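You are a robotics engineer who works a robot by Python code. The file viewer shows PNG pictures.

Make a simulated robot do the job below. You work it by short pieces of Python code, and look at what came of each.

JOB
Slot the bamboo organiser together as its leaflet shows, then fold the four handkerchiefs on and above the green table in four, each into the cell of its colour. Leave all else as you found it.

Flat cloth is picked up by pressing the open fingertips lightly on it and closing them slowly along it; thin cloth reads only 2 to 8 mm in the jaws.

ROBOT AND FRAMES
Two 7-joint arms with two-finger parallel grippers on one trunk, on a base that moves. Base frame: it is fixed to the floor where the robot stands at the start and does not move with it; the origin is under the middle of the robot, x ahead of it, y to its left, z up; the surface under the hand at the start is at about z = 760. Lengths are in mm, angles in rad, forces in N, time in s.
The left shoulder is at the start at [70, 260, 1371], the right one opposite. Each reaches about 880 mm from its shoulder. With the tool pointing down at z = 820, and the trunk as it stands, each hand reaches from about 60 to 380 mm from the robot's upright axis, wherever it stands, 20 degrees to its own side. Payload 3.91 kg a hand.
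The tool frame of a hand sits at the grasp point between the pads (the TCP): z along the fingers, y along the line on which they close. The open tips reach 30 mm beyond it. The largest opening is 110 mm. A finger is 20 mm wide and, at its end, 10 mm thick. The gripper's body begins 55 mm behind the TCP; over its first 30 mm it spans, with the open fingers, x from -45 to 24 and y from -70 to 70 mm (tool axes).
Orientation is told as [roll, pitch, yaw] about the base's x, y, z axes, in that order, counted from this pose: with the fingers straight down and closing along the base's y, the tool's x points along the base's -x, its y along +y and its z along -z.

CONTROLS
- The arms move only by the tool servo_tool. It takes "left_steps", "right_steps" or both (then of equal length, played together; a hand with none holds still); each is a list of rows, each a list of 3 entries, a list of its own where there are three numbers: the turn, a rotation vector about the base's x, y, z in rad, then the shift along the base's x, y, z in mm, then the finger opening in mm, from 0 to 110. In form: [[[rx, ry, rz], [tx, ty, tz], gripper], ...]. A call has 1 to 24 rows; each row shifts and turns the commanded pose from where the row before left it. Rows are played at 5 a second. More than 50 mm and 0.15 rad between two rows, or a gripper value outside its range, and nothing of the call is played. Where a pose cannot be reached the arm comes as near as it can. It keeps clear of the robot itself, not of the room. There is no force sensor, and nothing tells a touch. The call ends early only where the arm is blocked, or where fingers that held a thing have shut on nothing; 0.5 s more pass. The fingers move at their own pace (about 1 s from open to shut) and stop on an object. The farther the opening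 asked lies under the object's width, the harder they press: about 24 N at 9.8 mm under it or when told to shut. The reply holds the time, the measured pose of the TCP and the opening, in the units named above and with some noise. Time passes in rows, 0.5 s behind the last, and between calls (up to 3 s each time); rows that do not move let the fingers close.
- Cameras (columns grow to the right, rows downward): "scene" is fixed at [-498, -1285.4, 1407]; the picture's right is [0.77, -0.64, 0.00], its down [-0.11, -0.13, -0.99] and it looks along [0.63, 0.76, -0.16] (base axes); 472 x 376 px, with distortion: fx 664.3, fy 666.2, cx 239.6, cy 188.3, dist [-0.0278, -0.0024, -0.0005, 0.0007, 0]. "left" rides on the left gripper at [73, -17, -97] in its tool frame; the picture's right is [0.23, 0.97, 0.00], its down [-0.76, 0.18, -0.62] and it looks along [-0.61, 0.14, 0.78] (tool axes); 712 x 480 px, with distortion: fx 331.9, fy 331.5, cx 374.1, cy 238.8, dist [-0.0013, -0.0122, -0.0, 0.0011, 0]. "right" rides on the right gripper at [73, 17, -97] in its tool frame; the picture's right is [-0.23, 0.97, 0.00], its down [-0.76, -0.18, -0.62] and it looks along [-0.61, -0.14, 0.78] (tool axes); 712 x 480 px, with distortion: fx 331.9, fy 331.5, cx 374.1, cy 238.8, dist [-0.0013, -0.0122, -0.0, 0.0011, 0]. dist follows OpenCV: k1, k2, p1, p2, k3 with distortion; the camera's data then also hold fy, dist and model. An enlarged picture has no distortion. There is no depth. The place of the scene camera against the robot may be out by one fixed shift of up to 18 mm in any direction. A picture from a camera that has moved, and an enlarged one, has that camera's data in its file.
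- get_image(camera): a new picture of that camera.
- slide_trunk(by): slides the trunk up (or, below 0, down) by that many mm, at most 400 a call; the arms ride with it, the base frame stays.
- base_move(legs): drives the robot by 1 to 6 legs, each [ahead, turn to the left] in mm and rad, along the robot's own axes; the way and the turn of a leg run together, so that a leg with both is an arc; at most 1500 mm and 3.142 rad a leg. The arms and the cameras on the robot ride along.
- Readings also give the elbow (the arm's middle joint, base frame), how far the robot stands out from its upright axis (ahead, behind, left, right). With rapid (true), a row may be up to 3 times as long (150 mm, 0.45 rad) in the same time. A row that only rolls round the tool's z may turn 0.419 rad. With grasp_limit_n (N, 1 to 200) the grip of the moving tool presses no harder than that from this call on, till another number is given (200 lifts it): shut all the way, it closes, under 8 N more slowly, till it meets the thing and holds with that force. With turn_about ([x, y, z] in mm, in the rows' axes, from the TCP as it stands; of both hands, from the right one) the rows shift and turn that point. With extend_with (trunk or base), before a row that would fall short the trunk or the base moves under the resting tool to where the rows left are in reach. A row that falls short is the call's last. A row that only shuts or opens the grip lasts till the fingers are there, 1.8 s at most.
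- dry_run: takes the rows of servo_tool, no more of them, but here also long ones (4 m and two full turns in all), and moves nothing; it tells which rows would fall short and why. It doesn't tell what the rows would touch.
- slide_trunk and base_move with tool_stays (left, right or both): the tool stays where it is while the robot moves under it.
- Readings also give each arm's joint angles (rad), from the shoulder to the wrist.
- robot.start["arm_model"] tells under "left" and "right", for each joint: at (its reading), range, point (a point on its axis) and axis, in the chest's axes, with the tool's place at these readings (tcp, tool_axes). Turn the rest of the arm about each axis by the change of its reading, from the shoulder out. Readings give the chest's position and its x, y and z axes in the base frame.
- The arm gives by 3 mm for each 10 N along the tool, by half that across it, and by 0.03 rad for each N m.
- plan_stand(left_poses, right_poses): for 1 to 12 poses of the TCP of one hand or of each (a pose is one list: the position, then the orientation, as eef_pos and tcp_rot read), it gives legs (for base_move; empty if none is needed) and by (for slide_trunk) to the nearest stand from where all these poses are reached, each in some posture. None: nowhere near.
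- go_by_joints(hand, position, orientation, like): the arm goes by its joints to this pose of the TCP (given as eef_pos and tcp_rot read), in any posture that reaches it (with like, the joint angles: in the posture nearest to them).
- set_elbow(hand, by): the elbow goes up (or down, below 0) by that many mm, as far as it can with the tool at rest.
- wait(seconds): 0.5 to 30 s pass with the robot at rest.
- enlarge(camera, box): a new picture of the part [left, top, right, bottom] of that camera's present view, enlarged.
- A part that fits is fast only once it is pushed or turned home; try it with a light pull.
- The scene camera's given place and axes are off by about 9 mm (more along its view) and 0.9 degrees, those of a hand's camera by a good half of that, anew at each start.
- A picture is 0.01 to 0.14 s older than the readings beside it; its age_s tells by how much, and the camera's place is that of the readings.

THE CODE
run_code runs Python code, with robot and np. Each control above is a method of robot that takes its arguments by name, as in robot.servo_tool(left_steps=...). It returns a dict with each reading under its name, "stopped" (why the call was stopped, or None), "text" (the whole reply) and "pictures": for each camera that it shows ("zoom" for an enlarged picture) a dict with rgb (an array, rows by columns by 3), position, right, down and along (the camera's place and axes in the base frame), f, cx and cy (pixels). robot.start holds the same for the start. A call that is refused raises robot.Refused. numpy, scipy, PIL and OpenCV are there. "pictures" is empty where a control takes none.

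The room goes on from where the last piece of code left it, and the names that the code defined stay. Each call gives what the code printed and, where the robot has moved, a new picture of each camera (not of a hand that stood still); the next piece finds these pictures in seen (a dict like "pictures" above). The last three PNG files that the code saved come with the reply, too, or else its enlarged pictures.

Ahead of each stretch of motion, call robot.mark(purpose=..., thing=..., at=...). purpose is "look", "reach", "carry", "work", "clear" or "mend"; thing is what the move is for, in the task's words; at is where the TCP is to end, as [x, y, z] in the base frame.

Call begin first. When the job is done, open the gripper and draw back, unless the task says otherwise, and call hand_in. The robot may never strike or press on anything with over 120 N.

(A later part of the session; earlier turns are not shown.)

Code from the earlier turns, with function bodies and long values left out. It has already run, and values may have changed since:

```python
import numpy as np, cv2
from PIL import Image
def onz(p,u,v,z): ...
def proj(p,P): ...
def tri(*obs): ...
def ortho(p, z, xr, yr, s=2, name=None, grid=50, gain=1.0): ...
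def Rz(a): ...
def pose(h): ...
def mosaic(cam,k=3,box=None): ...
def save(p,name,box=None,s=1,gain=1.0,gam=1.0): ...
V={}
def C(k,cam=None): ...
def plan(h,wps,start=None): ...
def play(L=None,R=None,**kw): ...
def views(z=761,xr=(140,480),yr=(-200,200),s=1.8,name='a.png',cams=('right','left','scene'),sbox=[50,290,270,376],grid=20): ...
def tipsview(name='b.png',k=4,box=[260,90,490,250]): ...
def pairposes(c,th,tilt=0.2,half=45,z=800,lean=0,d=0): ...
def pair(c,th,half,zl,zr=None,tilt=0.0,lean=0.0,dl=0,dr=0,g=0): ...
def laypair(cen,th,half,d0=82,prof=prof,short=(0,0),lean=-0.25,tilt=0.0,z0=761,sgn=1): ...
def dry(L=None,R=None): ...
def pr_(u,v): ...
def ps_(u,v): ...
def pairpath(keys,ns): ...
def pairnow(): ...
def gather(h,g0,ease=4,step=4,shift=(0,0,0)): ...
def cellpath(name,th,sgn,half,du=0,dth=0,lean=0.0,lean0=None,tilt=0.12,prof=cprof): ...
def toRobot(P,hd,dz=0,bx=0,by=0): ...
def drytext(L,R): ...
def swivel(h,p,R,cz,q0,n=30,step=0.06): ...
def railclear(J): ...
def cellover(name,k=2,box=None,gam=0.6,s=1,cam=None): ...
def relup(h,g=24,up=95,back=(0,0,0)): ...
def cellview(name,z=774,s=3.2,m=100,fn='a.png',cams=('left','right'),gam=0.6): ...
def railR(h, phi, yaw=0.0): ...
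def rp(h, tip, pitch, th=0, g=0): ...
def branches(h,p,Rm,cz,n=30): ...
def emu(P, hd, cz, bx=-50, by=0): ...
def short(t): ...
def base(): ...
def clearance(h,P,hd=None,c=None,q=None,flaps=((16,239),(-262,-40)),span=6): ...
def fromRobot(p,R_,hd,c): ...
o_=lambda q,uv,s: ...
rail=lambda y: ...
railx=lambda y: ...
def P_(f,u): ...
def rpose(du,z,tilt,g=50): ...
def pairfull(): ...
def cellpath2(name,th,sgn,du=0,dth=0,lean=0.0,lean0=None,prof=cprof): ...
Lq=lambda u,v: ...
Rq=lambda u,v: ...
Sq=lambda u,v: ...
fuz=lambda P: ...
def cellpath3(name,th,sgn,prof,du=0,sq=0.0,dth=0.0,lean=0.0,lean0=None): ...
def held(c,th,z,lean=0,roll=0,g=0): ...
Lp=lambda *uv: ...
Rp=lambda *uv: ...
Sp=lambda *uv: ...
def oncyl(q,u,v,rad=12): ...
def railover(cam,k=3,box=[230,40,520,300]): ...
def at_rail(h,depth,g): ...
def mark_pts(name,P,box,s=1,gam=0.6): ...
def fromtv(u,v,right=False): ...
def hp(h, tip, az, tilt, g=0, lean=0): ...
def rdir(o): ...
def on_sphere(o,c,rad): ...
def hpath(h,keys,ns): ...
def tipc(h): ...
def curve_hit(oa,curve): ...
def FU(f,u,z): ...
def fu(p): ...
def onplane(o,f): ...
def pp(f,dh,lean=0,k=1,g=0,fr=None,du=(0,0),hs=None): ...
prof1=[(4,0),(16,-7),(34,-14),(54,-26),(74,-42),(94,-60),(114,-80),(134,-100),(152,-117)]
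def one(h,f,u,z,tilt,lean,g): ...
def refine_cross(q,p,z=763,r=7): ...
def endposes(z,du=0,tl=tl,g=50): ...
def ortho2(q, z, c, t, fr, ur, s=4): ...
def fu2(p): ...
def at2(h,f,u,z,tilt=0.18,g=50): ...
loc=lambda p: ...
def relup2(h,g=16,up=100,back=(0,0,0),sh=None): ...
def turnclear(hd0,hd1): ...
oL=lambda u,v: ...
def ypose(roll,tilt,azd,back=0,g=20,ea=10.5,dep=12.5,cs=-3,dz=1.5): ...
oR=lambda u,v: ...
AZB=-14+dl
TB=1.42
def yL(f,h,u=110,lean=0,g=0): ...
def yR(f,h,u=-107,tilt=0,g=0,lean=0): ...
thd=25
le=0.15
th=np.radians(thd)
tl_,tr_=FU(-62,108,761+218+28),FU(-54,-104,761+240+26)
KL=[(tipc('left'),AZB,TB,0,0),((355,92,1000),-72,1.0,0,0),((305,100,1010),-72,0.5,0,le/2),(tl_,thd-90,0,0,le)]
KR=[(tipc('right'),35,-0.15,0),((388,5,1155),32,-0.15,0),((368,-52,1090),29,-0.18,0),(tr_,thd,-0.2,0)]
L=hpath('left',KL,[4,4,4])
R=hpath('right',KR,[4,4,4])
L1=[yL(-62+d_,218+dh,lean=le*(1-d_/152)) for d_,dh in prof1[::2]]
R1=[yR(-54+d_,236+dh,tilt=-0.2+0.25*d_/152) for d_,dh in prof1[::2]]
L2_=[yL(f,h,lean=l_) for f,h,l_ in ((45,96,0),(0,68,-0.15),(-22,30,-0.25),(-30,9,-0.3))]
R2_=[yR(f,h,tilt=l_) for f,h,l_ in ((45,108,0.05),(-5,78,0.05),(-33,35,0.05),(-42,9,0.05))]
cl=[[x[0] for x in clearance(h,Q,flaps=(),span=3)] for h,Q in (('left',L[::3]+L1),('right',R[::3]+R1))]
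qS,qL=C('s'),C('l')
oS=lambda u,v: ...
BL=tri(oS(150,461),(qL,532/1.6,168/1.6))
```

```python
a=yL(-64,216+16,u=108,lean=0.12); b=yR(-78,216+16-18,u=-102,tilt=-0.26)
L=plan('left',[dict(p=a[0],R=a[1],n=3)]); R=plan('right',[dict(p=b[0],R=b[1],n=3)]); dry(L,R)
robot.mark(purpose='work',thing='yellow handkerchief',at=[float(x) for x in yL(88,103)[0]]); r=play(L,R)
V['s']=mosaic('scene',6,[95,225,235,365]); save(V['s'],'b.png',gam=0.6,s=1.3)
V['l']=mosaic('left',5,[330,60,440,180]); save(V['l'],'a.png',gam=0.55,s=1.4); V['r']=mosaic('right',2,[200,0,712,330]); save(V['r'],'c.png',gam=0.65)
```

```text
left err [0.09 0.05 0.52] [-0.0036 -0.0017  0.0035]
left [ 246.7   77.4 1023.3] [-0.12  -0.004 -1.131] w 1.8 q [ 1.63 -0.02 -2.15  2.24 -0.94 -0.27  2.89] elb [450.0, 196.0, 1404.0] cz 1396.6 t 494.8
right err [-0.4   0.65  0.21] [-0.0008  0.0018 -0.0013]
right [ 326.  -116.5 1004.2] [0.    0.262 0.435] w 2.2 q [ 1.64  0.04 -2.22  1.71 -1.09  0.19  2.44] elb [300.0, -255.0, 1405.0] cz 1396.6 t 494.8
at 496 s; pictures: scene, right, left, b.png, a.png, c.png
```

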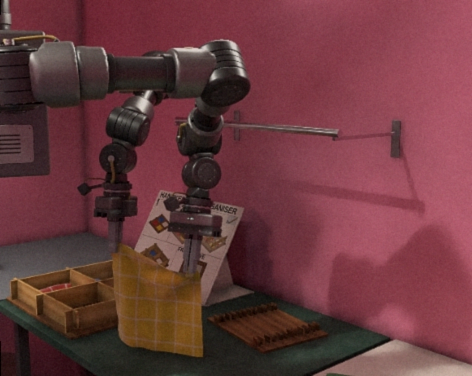

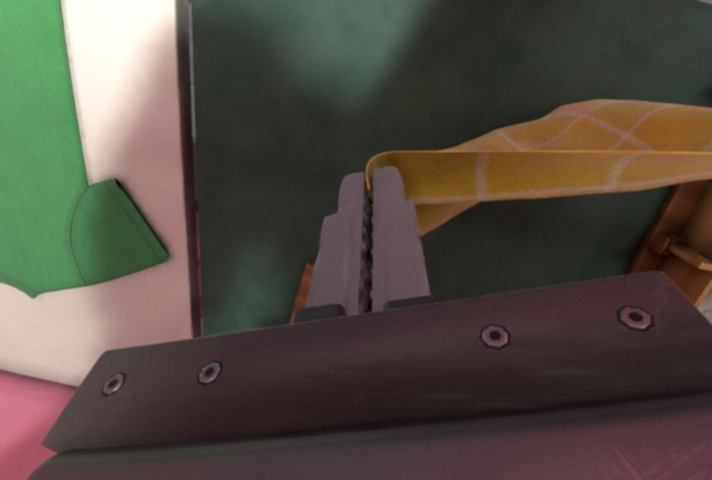

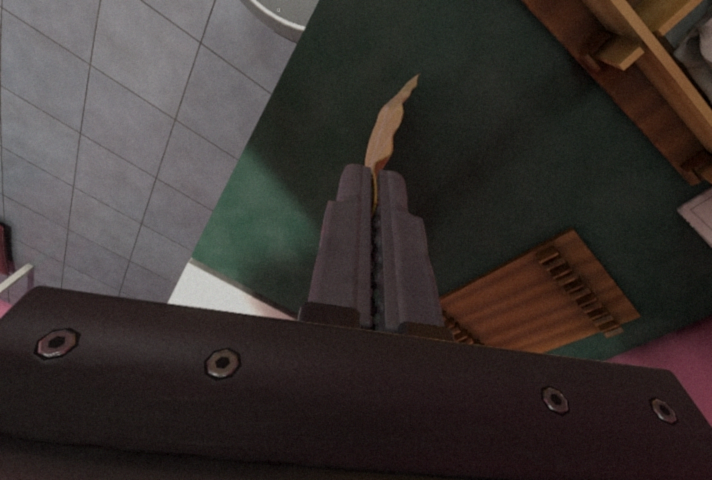

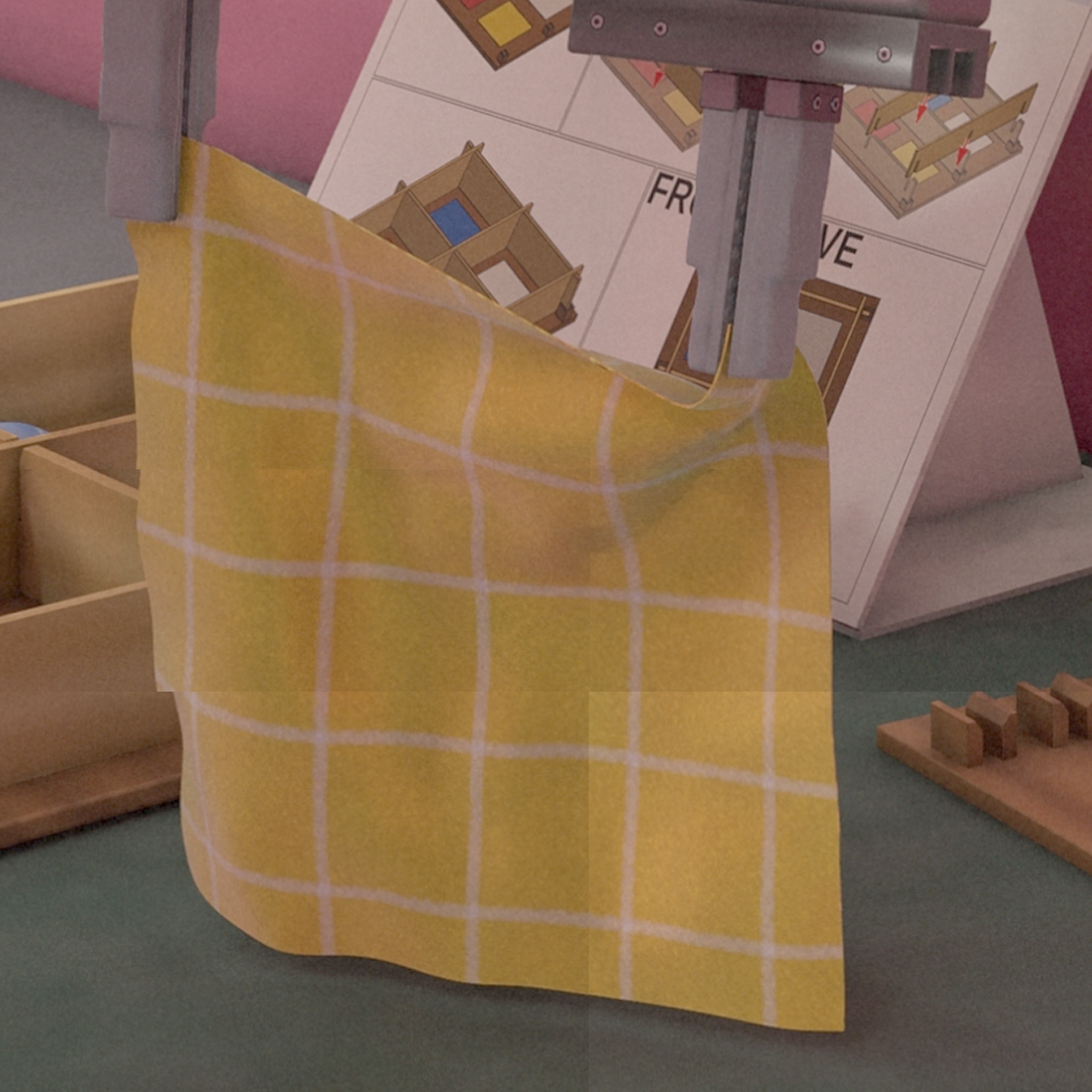

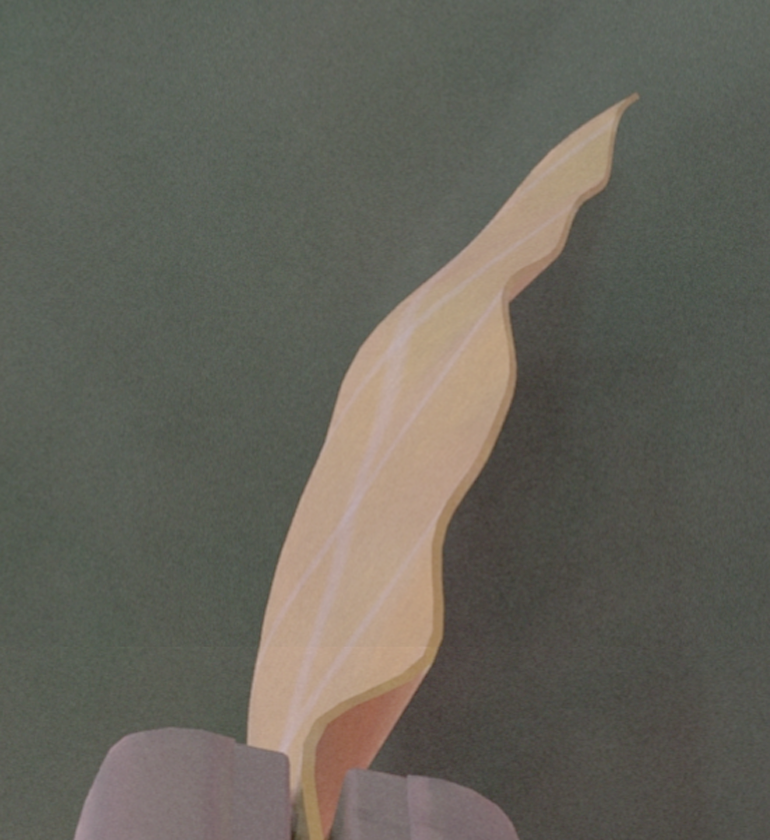

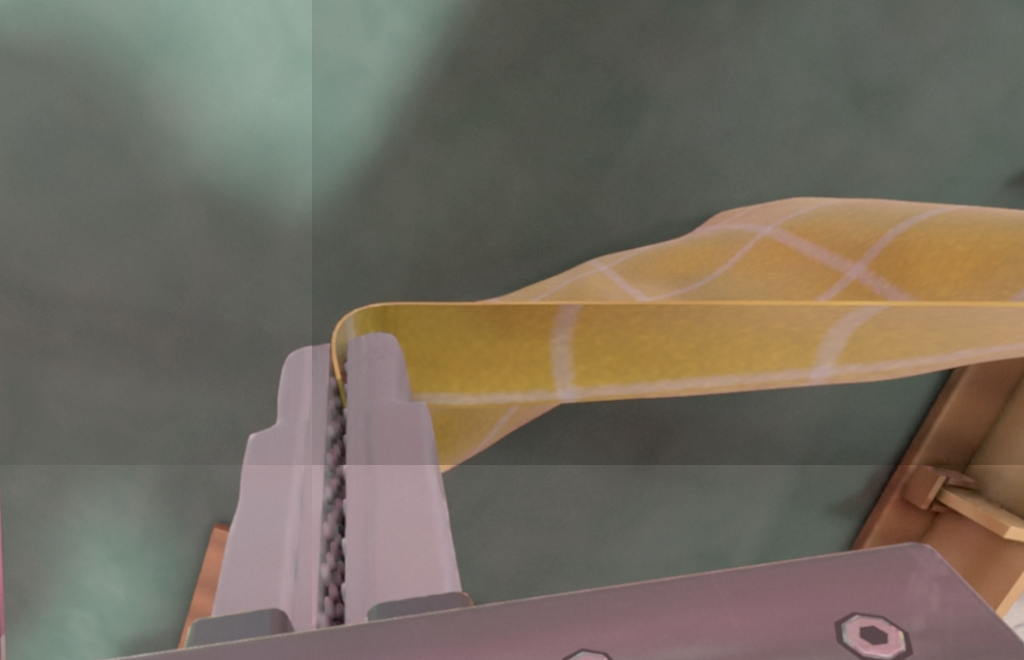

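```python
prof2=[(8,2),(26,-2),(46,-7),(66,-15),(86,-28),(106,-46),(126,-68),(143,-90),(155,-110)]
for te in (-0.08,0.0,0.06):
    L=[yL(-64+d_,216+dh,u=108,lean=0.12*(1-d_/155)) for d_,dh in prof2]; R=[yR(-78+d_*1.02,198+dh,u=-100,tilt=-0.26+(te+0.26)*d_/155) for d_,dh in prof2]
    t=short(drytext(L,R)); print(te,t)
    if t=='OK': break
r=play(L,R)
views(z=762,xr=(200,500),yr=(-150,170),s=1.9,sbox=[90,270,230,376]); save(V['cscene'],'b.png',gam=0.6,s=1.8)
```

```text
-0.08 OK
left err [0.57 0.46 0.8 ] [0.0027 0.0013 0.0005]
left [384.4 141.8 897.8] [ 0.     0.003 -1.134] w 1.8 q [ 1.35  0.29 -2.19  1.8  -0.95 -0.35  2.23] elb [468.0, 315.0, 1299.0] cz 1395.8 t 498.5
right err [-0.43  1.37  0.3 ] [-0.0043  0.0046 -0.0012]
right [463.6 -49.4 879.2] [-0.002  0.086  0.435] w 1.9 q [ 1.24 -0.3  -2.23  0.63 -1.06  0.25  1.9 ] elb [292.0, -120.0, 1263.0] cz 1395.8 t 498.5
at 499 s; pictures: scene, right, left, a.png, b.png
```

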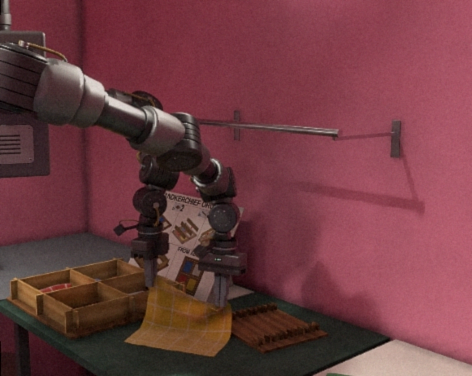

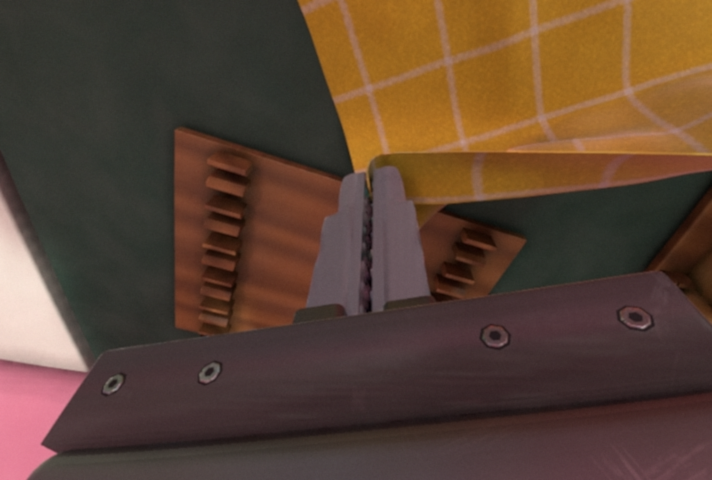

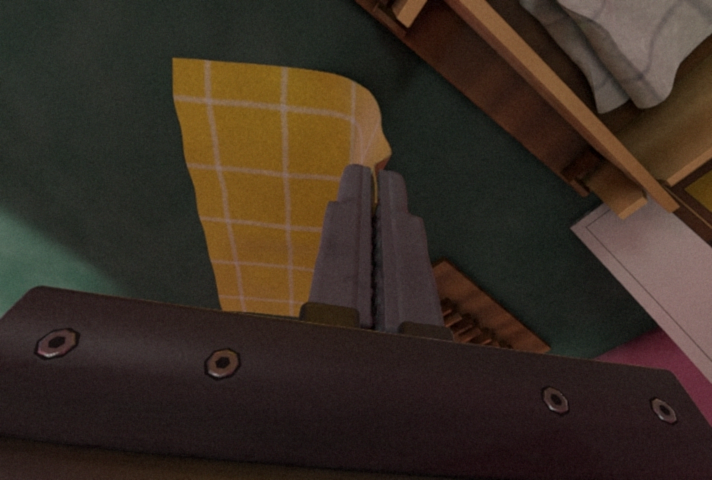

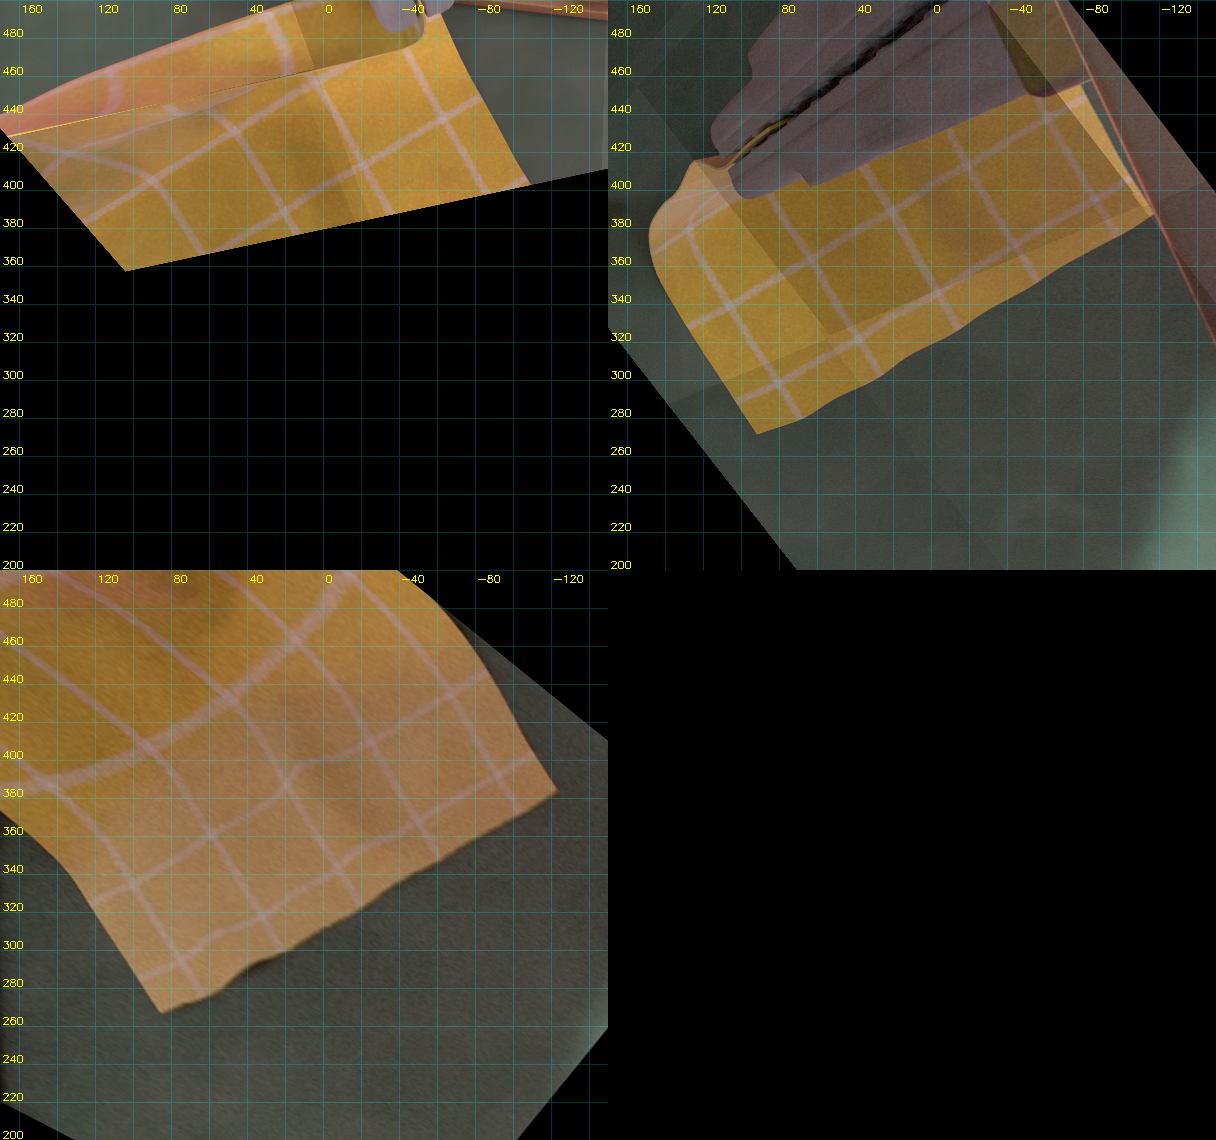

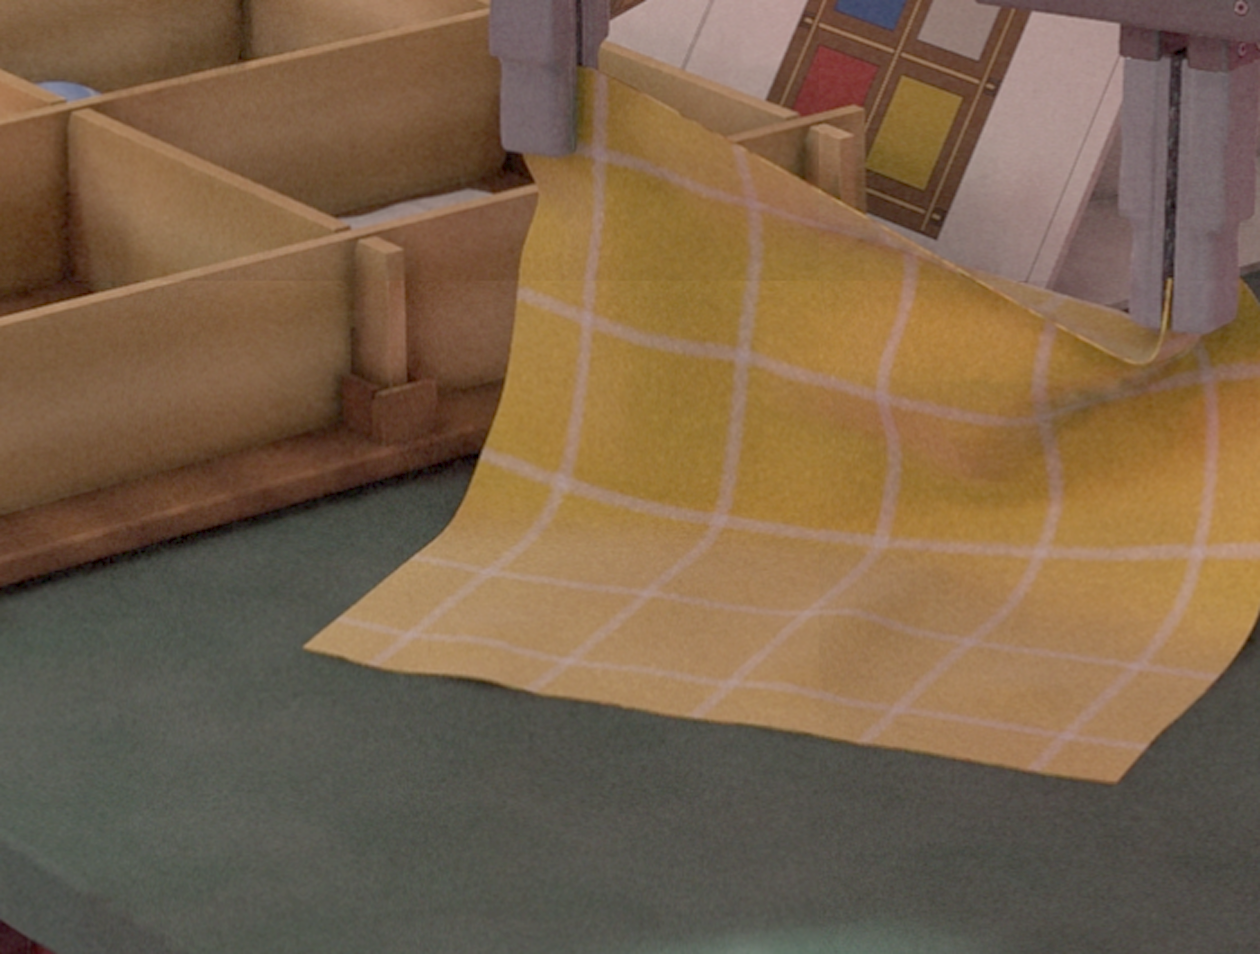

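```python
th_old=th; th=np.radians(29); f_=Rz(th)@np.array([1,0,0.]); u_=Rz(th)@np.array([0,1,0.]); c3d=np.array([330,-13.5,0.])
print(fu(tipc('left')),fu(tipc('right')))
AL=[(102,97),(74,87),(51,69),(36,48),(27,29),(23,15),(22.5,9)]; AR=[(80,84),(58,76),(38,62),(24,45),(15,28),(11.5,17),(10.5,12)]
for LE in (-0.4,-0.3,-0.2):
    L=[yL(f,h,u=110,lean=LE*min(1,(i+1)/6)) for i,(f,h) in enumerate(AL)]; R=[yR(f,h,u=-97-6*min(1,(i+1)/6),tilt=-0.08*(1-i/6)) for i,(f,h) in enumerate(AR)]
    t=short(drytext(L,R)); print(LE,t)
    if t=='OK': break
robot.mark(purpose='work',thing='yellow handkerchief',at=[float(x) for x in L[-1][0]]); r=play(L,R)
views(z=763,xr=(220,520),yr=(-150,170),s=1.9,sbox=[100,290,240,376]); save(V['cscene'],'b.png',gam=0.6,s=1.8)
```

```text
[122.1 109.3 867. ] [ 96.8 -97.4 849. ]
-0.4 OK
left err [-0.23 -0.25  1.07] [-0.0046  0.002   0.0016]
left [285.9  87.7 798.7] [ 0.396 -0.003 -1.063] w 1.8 q [ 0.99 -0.2  -2.29  1.43 -1.32 -0.69  2.74] elb [350.0, 161.0, 1177.0] cz 1395.8 t 500.7
right err [-0.62  0.2   0.7 ] [ 0.0036 -0.0003  0.0039]
right [388.5 -98.3 803.7] [ 0.003 -0.002  0.51 ] w 1.9 q [ 1.13  0.   -2.13  1.06 -0.88 -0.13  1.87] elb [263.0, -228.0, 1221.0] cz 1395.8 t 500.7
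at 501 s; pictures: scene, right, left, a.png, b.png
```

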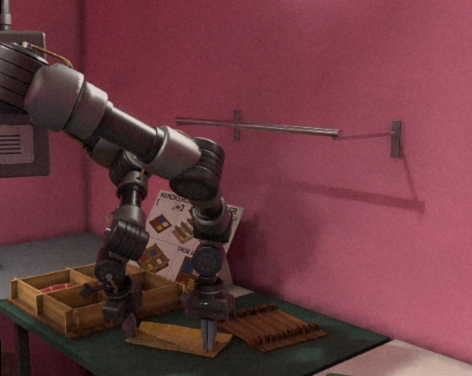

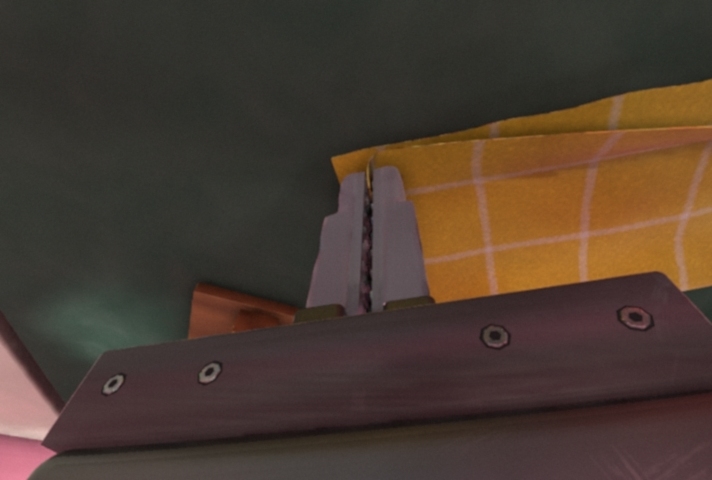

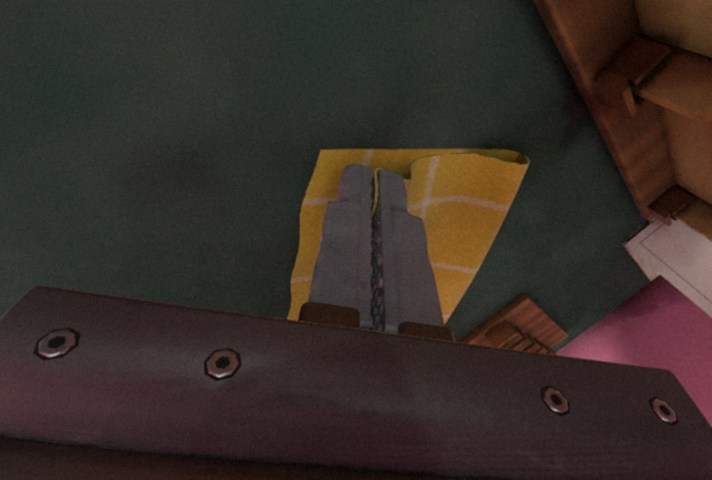

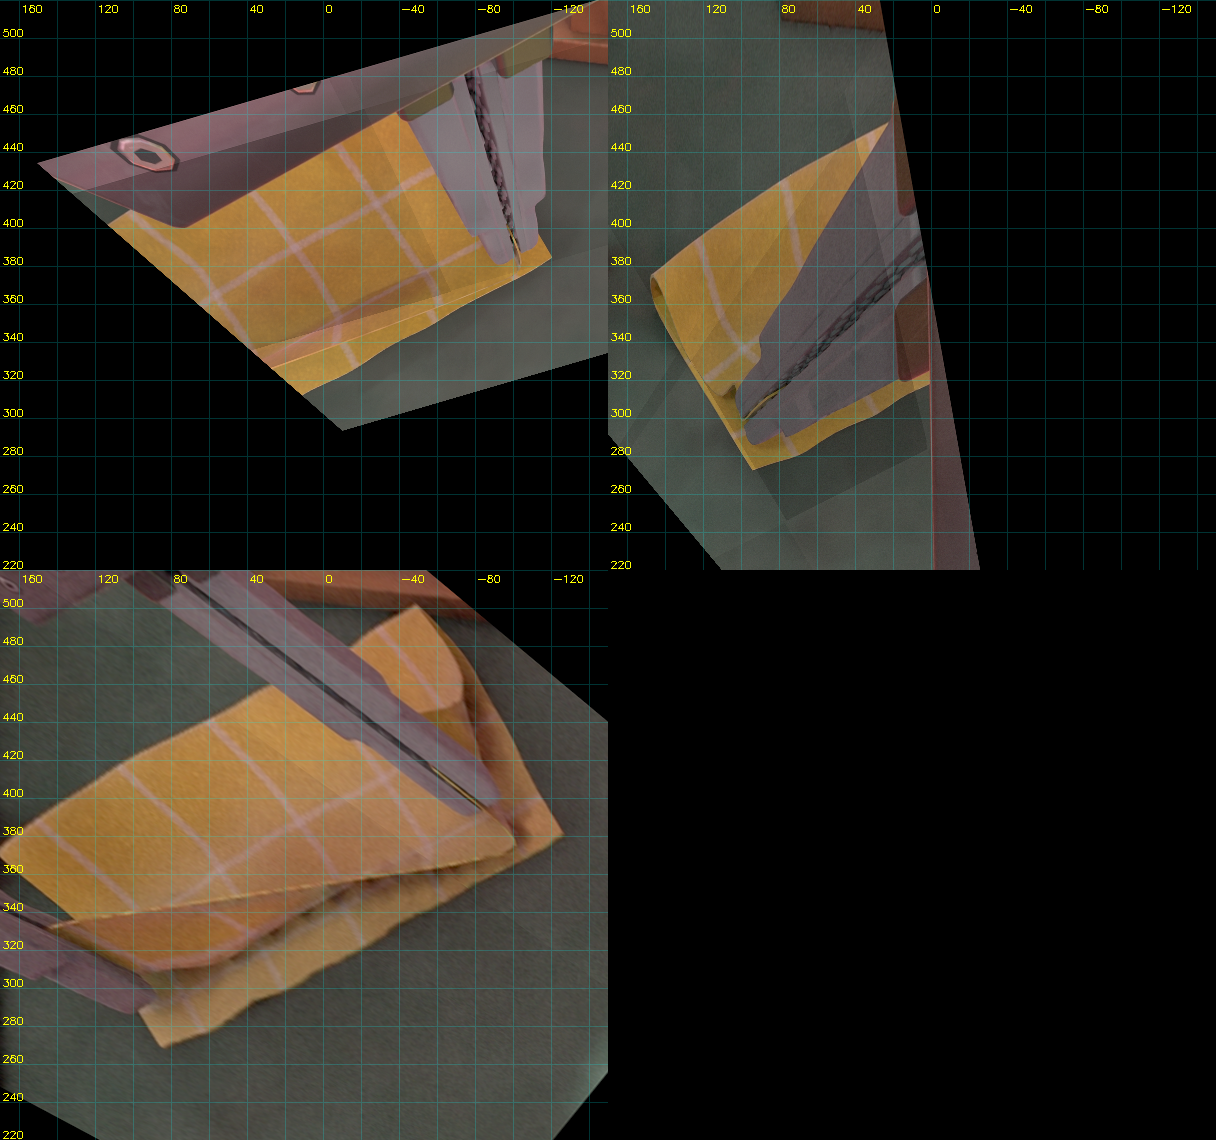

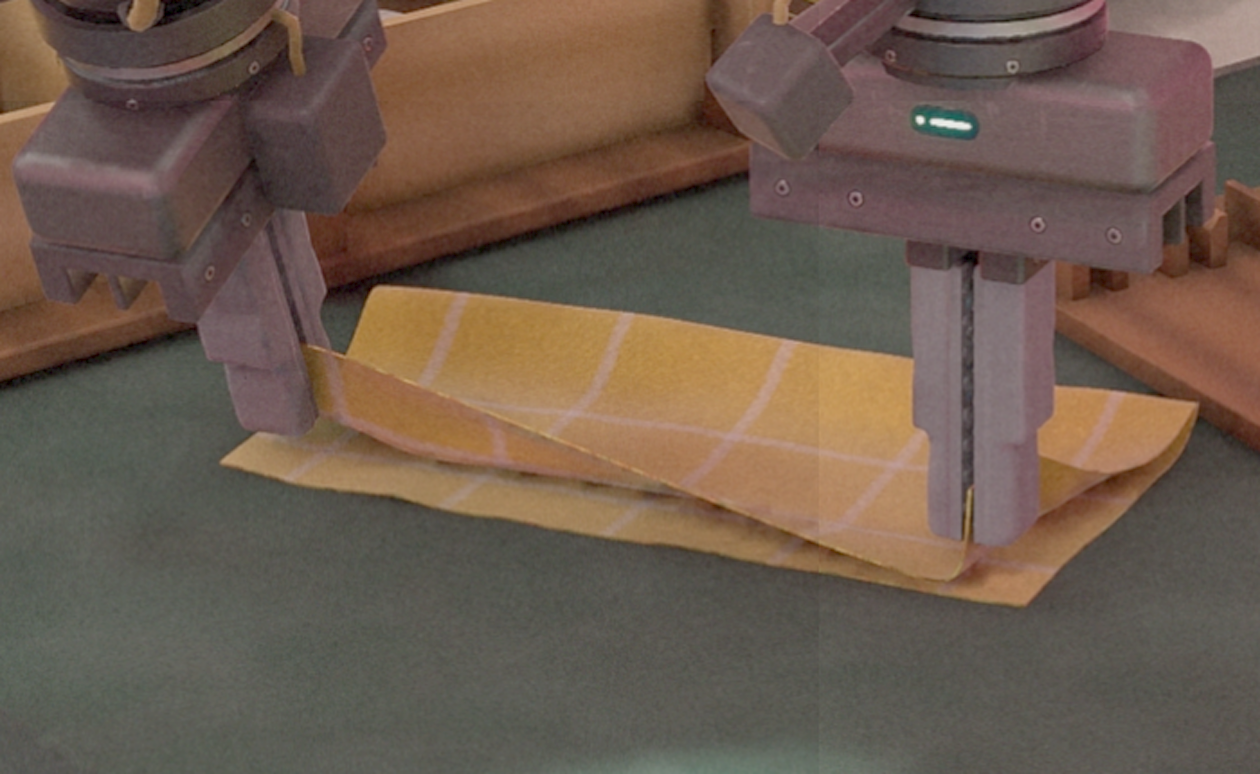

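```python
L=[yL(xf-g/2,h,u=110,lean=le,g=g) for xf,h,le,g in [(25,9,-0.3,10),(23,7.5,-0.17,16),(17,6,-0.05,20),(10,5.5,0,20),(3,5.5,0,20),(1,10,0,22)]]
R=[yR(10.5,h,u=xu-g/2,g=g) for xu,h,g in [(-100,10.5,10),(-101,8,16),(-105,6.5,20),(-110,6,20),(-115,6.5,20),(-116,11,22)]]
L+=hpath('left',[(L[-1][0]+30*L[-1][1][:,2],-61,0,22),(FU(20,104,805),-82,0,34),(FU(85,84,815),-151,0,50)],[3,9])
R+=hpath('right',[(R[-1][0]+30*R[-1][1][:,2],29,0,22),(FU(20,-115,805),29,0,34),(FU(85,-82,815),29,0.05,50)],[3,9])
pl_,pr_=hp('left',FU(108,80,760),np.radians(-151),0,50),hp('right',FU(108,-78,760),np.radians(29),0.05,50)
print(drytext(L+[pl_],R+[pr_])[:300]); dry(L+[pl_],R+[pr_]); r=play(L,R)
views(z=763,xr=(220,520),yr=(-150,170),s=1.9,sbox=[100,290,240,376]); save(V['cscene'],'b.png',gam=0.6,s=1.8)
```

```text
every row is in reach
left err [-0.22  0.52 -0.1 ] [ 0.0025  0.0037 -0.0006]
left [363.4 101.7 844.9] [-0.004 -0.002 -2.636] w 50.8 q [ 1.24  0.15 -2.21  1.61 -0.89 -0.35  0.7 ] elb [446.0, 269.0, 1256.0] cz 1396.2 t 505.0
right err [-0.29 -0.06 -0.16] [-0.0024  0.0044 -0.0001]
right [442.5 -44.8 844.8] [ 0.    -0.045  0.506] w 50.8 q [ 1.18 -0.14 -2.07  0.9  -0.95 -0.06  1.86] elb [282.0, -176.0, 1240.0] cz 1396.2 t 505.0
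at 505 s; pictures: scene, right, left, a.png, b.png
```

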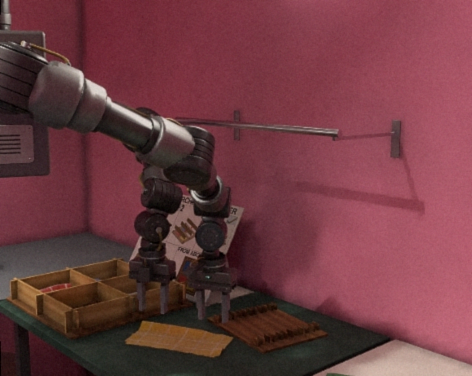

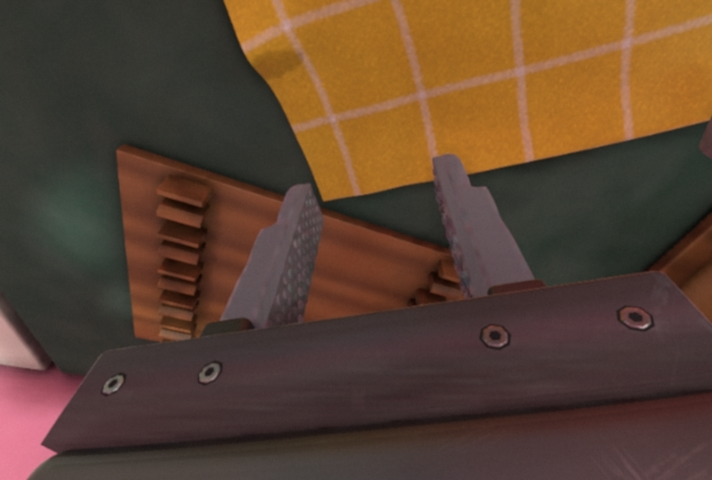

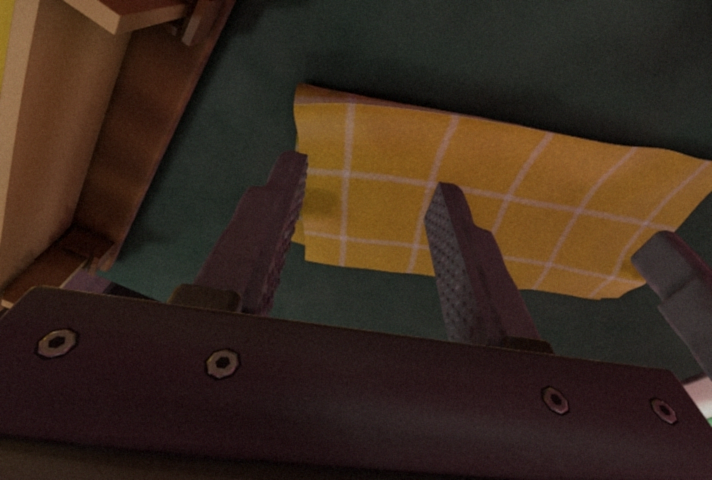

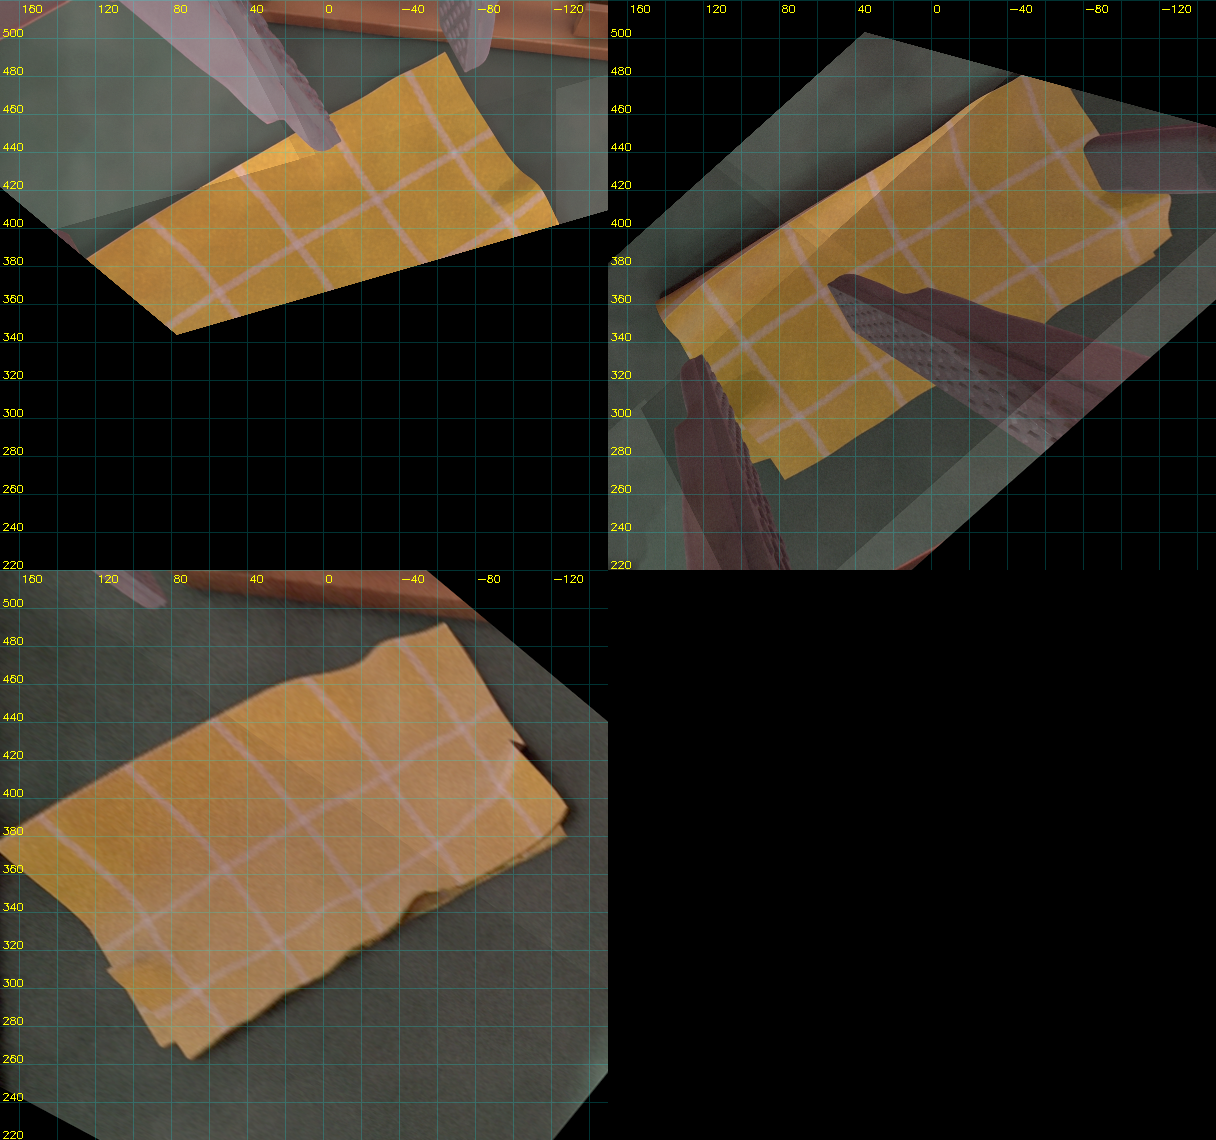

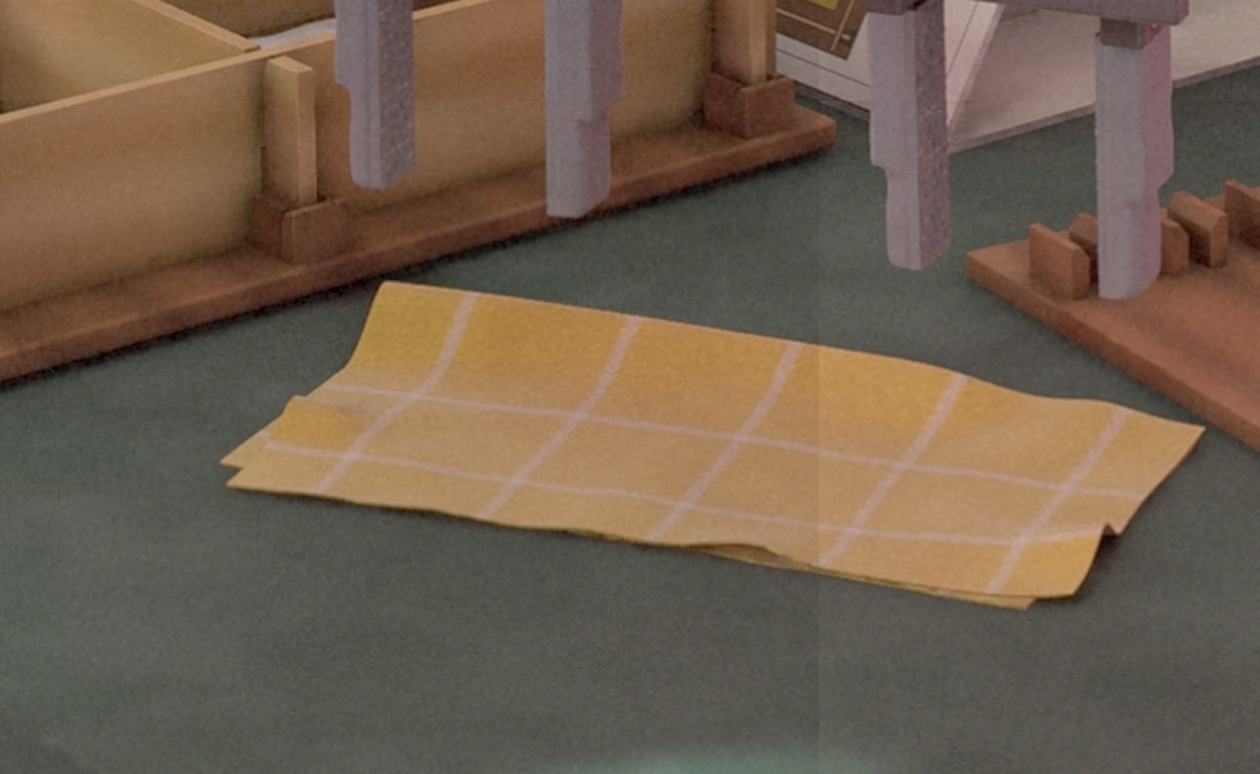

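```python
qL,qR,qS=C('cleft'),C('cright'),C('cscene'); oS=lambda u,v:(qS,u/1.8,v/1.8)
for nm,uv,poly in (('l24',(470,294),[(352,101),(349,125),(347,170)]),('l72',(633,316),[(457,115),(448,140),(437,175)]),('mid',(795,342),[(551,134),(535,160),(513,195)])):
    x=curve_hit(oS(*uv),[(qL,a*3,b*3) for a,b in poly]); print(nm,fu(x[0]),x[1])
def cross_bright(q,p,z=763,r=7):
    im=ortho(q,z,(p[0]-20,p[0]+20),(p[1]-20,p[1]+20),5,grid=0).astype(np.float32)[...,2]
    g=cv2.GaussianBlur(im,(0,0),9); c=100; w=int(r*5); sub=g[c-w:c+w,c-w:c+w]
    i,j=np.unravel_index(sub.argmax(),sub.shape); x=p[0]+20-(c-w+i)/5; y=p[1]+20-(c-w+j)/5
    uv=proj(q,np.array([x,y,z])); return (q,uv[0],uv[1])
X72=tri(cross_bright(qL,(391,11)),cross_bright(qR,(391,11))); print('72',fu(X72[0]),X72[1])
print('24 scene',fu(onz(*oS(688,505),763)),'72 scene',fu(onz(*oS(741,439),763)),'edge',fu(onz(*oS(653,537),763)))
for nm,p in dict(tl=(268,77),ll=(276,94),tr=(396,-126),lr=(385,-118),cr=(492,-64)).items(): print(nm,fu([*p,763]))
```

```text
l24 [102.3  97.4 775.2] [0.0, 0.0]
l72 [107.4  47.9 774. ] [0.0, 0.0]
mid [110.1  -1.6 772.5] [0.0, 0.0]
72 [ 67.2  -5.4 761.5] [0.4, 0.4]
24 scene [ 15.8 -15.1 763. ] 72 scene [ 61.9  -8.2 763. ] edge [ -6.6 -16.  763. ]
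tl [-10.4 109.2 763. ]
ll [  4.9 120.2 763. ]
tr [   3.2 -130.4  763. ]
lr [  -2.6 -118.1  763. ]
cr [ 117.2 -122.7  763. ]
at 505 s; pictures: none, as the robot has not moved
```

```python
pLy=FU(100,-3,0); pRy=FU(21,-11,0); dv=pLy-pRy; A2=np.degrees(np.arctan2(dv[1],dv[0])); th2=np.radians(A2-90); u2=Rz(th2)@np.array([0,1,0.]); f2=Rz(th2)@np.array([1,0,0.]); c2=((pLy+pRy)/2)[:2]; h2=np.linalg.norm(dv)/2; print(A2,h2)
for tl in (0.1,0.12,0.14,0.17):
    L=hpath('left',[(tipc('left'),-151,0,50),(FU(101,78,780),-151,0,50),(FU(102,78,760),-151,0,50),(FU(102,78,760),-151,0,50),(FU(101,70,790),-150,0.03,54),(pLy+[0,0,788],A2-180,tl,70)],[2,2,1,2,4])
    R=hpath('right',[(tipc('right'),29,0.05,50),(FU(30,-70,812),30,0.1,58),(FU(16,-40,800),32,tl,66),(pRy+[0,0,788],A2,tl,70)],[4,3,4])
    e=pair(c2,th2,h2,756,756,tilt=tl,g=70); t=short(drytext(L+[e[0]],R+[e[1]])); print(tl,t)
    if t=='OK': break
TL=tl; robot.mark(purpose='work',thing='yellow handkerchief',at=[float(x) for x in L[3][0]]); r=play(L[:7],R[:7])
robot.mark(purpose='reach',thing='yellow handkerchief',at=[float(x) for x in e[0][0]]); r=play(L[7:],R[7:])
V['tl']=mosaic('left',3,[0,0,712,330]); V['tr']=mosaic('right',3,[0,0,712,330])
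Image.fromarray(np.vstack([ortho2(C('tl'),763,c2,th2,(-135,135),(-20,75),4.5),ortho2(C('tr'),762,c2,th2,(-135,135),(-80,25),4.5)])).save('a.png')
for h in ('left','right'): p,Rm=pose(h); print(h,fu2(p+30*Rm[:,2]))
save(mosaic('scene',6,[110,295,240,375]),'b.png',gam=0.6,s=1.6)
```

```text
34.782392322364046 39.70201506221063
0.1 OK
left err [0.02 0.96 0.11] [0.002  0.0046 0.0019]
left [385.2  98.1 820.1] [-0.004 -0.033 -2.616] w 53.8 q [ 1.17  0.18 -2.14  1.45 -0.87 -0.3   0.55] elb [438.0, 280.0, 1233.0] cz 1396.8 t 507.1
right err [-0.25 -0.09  0.05] [-0.0022 -0.0002  0.0003]
right [360.6 -42.4 829.9] [-0.002 -0.099  0.559] w 65.8 q [ 1.15  0.03 -2.08  1.34 -0.88 -0.34  1.99] elb [264.0, -237.0, 1227.0] cz 1396.8 t 507.1
left err [-0.58  0.23  0.65] [ 0.0011 -0.0016  0.0005]
left [420.8  34.3 818.5] [ 0.    -0.098 -2.534] w 69.8 q [ 1.15  0.05 -2.08  1.13 -0.88 -0.09  0.49] elb [422.0, 233.0, 1227.0] cz 1396.8 t 508.6
right err [-0.94 -0.25 -0.05] [-0.     -0.      0.0039]
right [350.3 -14.9 817.8] [ 0.    -0.1    0.611] w 68.8 q [ 1.11 -0.03 -2.09  1.3  -0.87 -0.36  1.96] elb [263.0, -214.0, 1215.0] cz 1396.8 t 508.6
left [-0.5 39.4]
right [ -0.3 -40.6]
at 509 s; pictures: scene, right, left, a.png, b.png
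```

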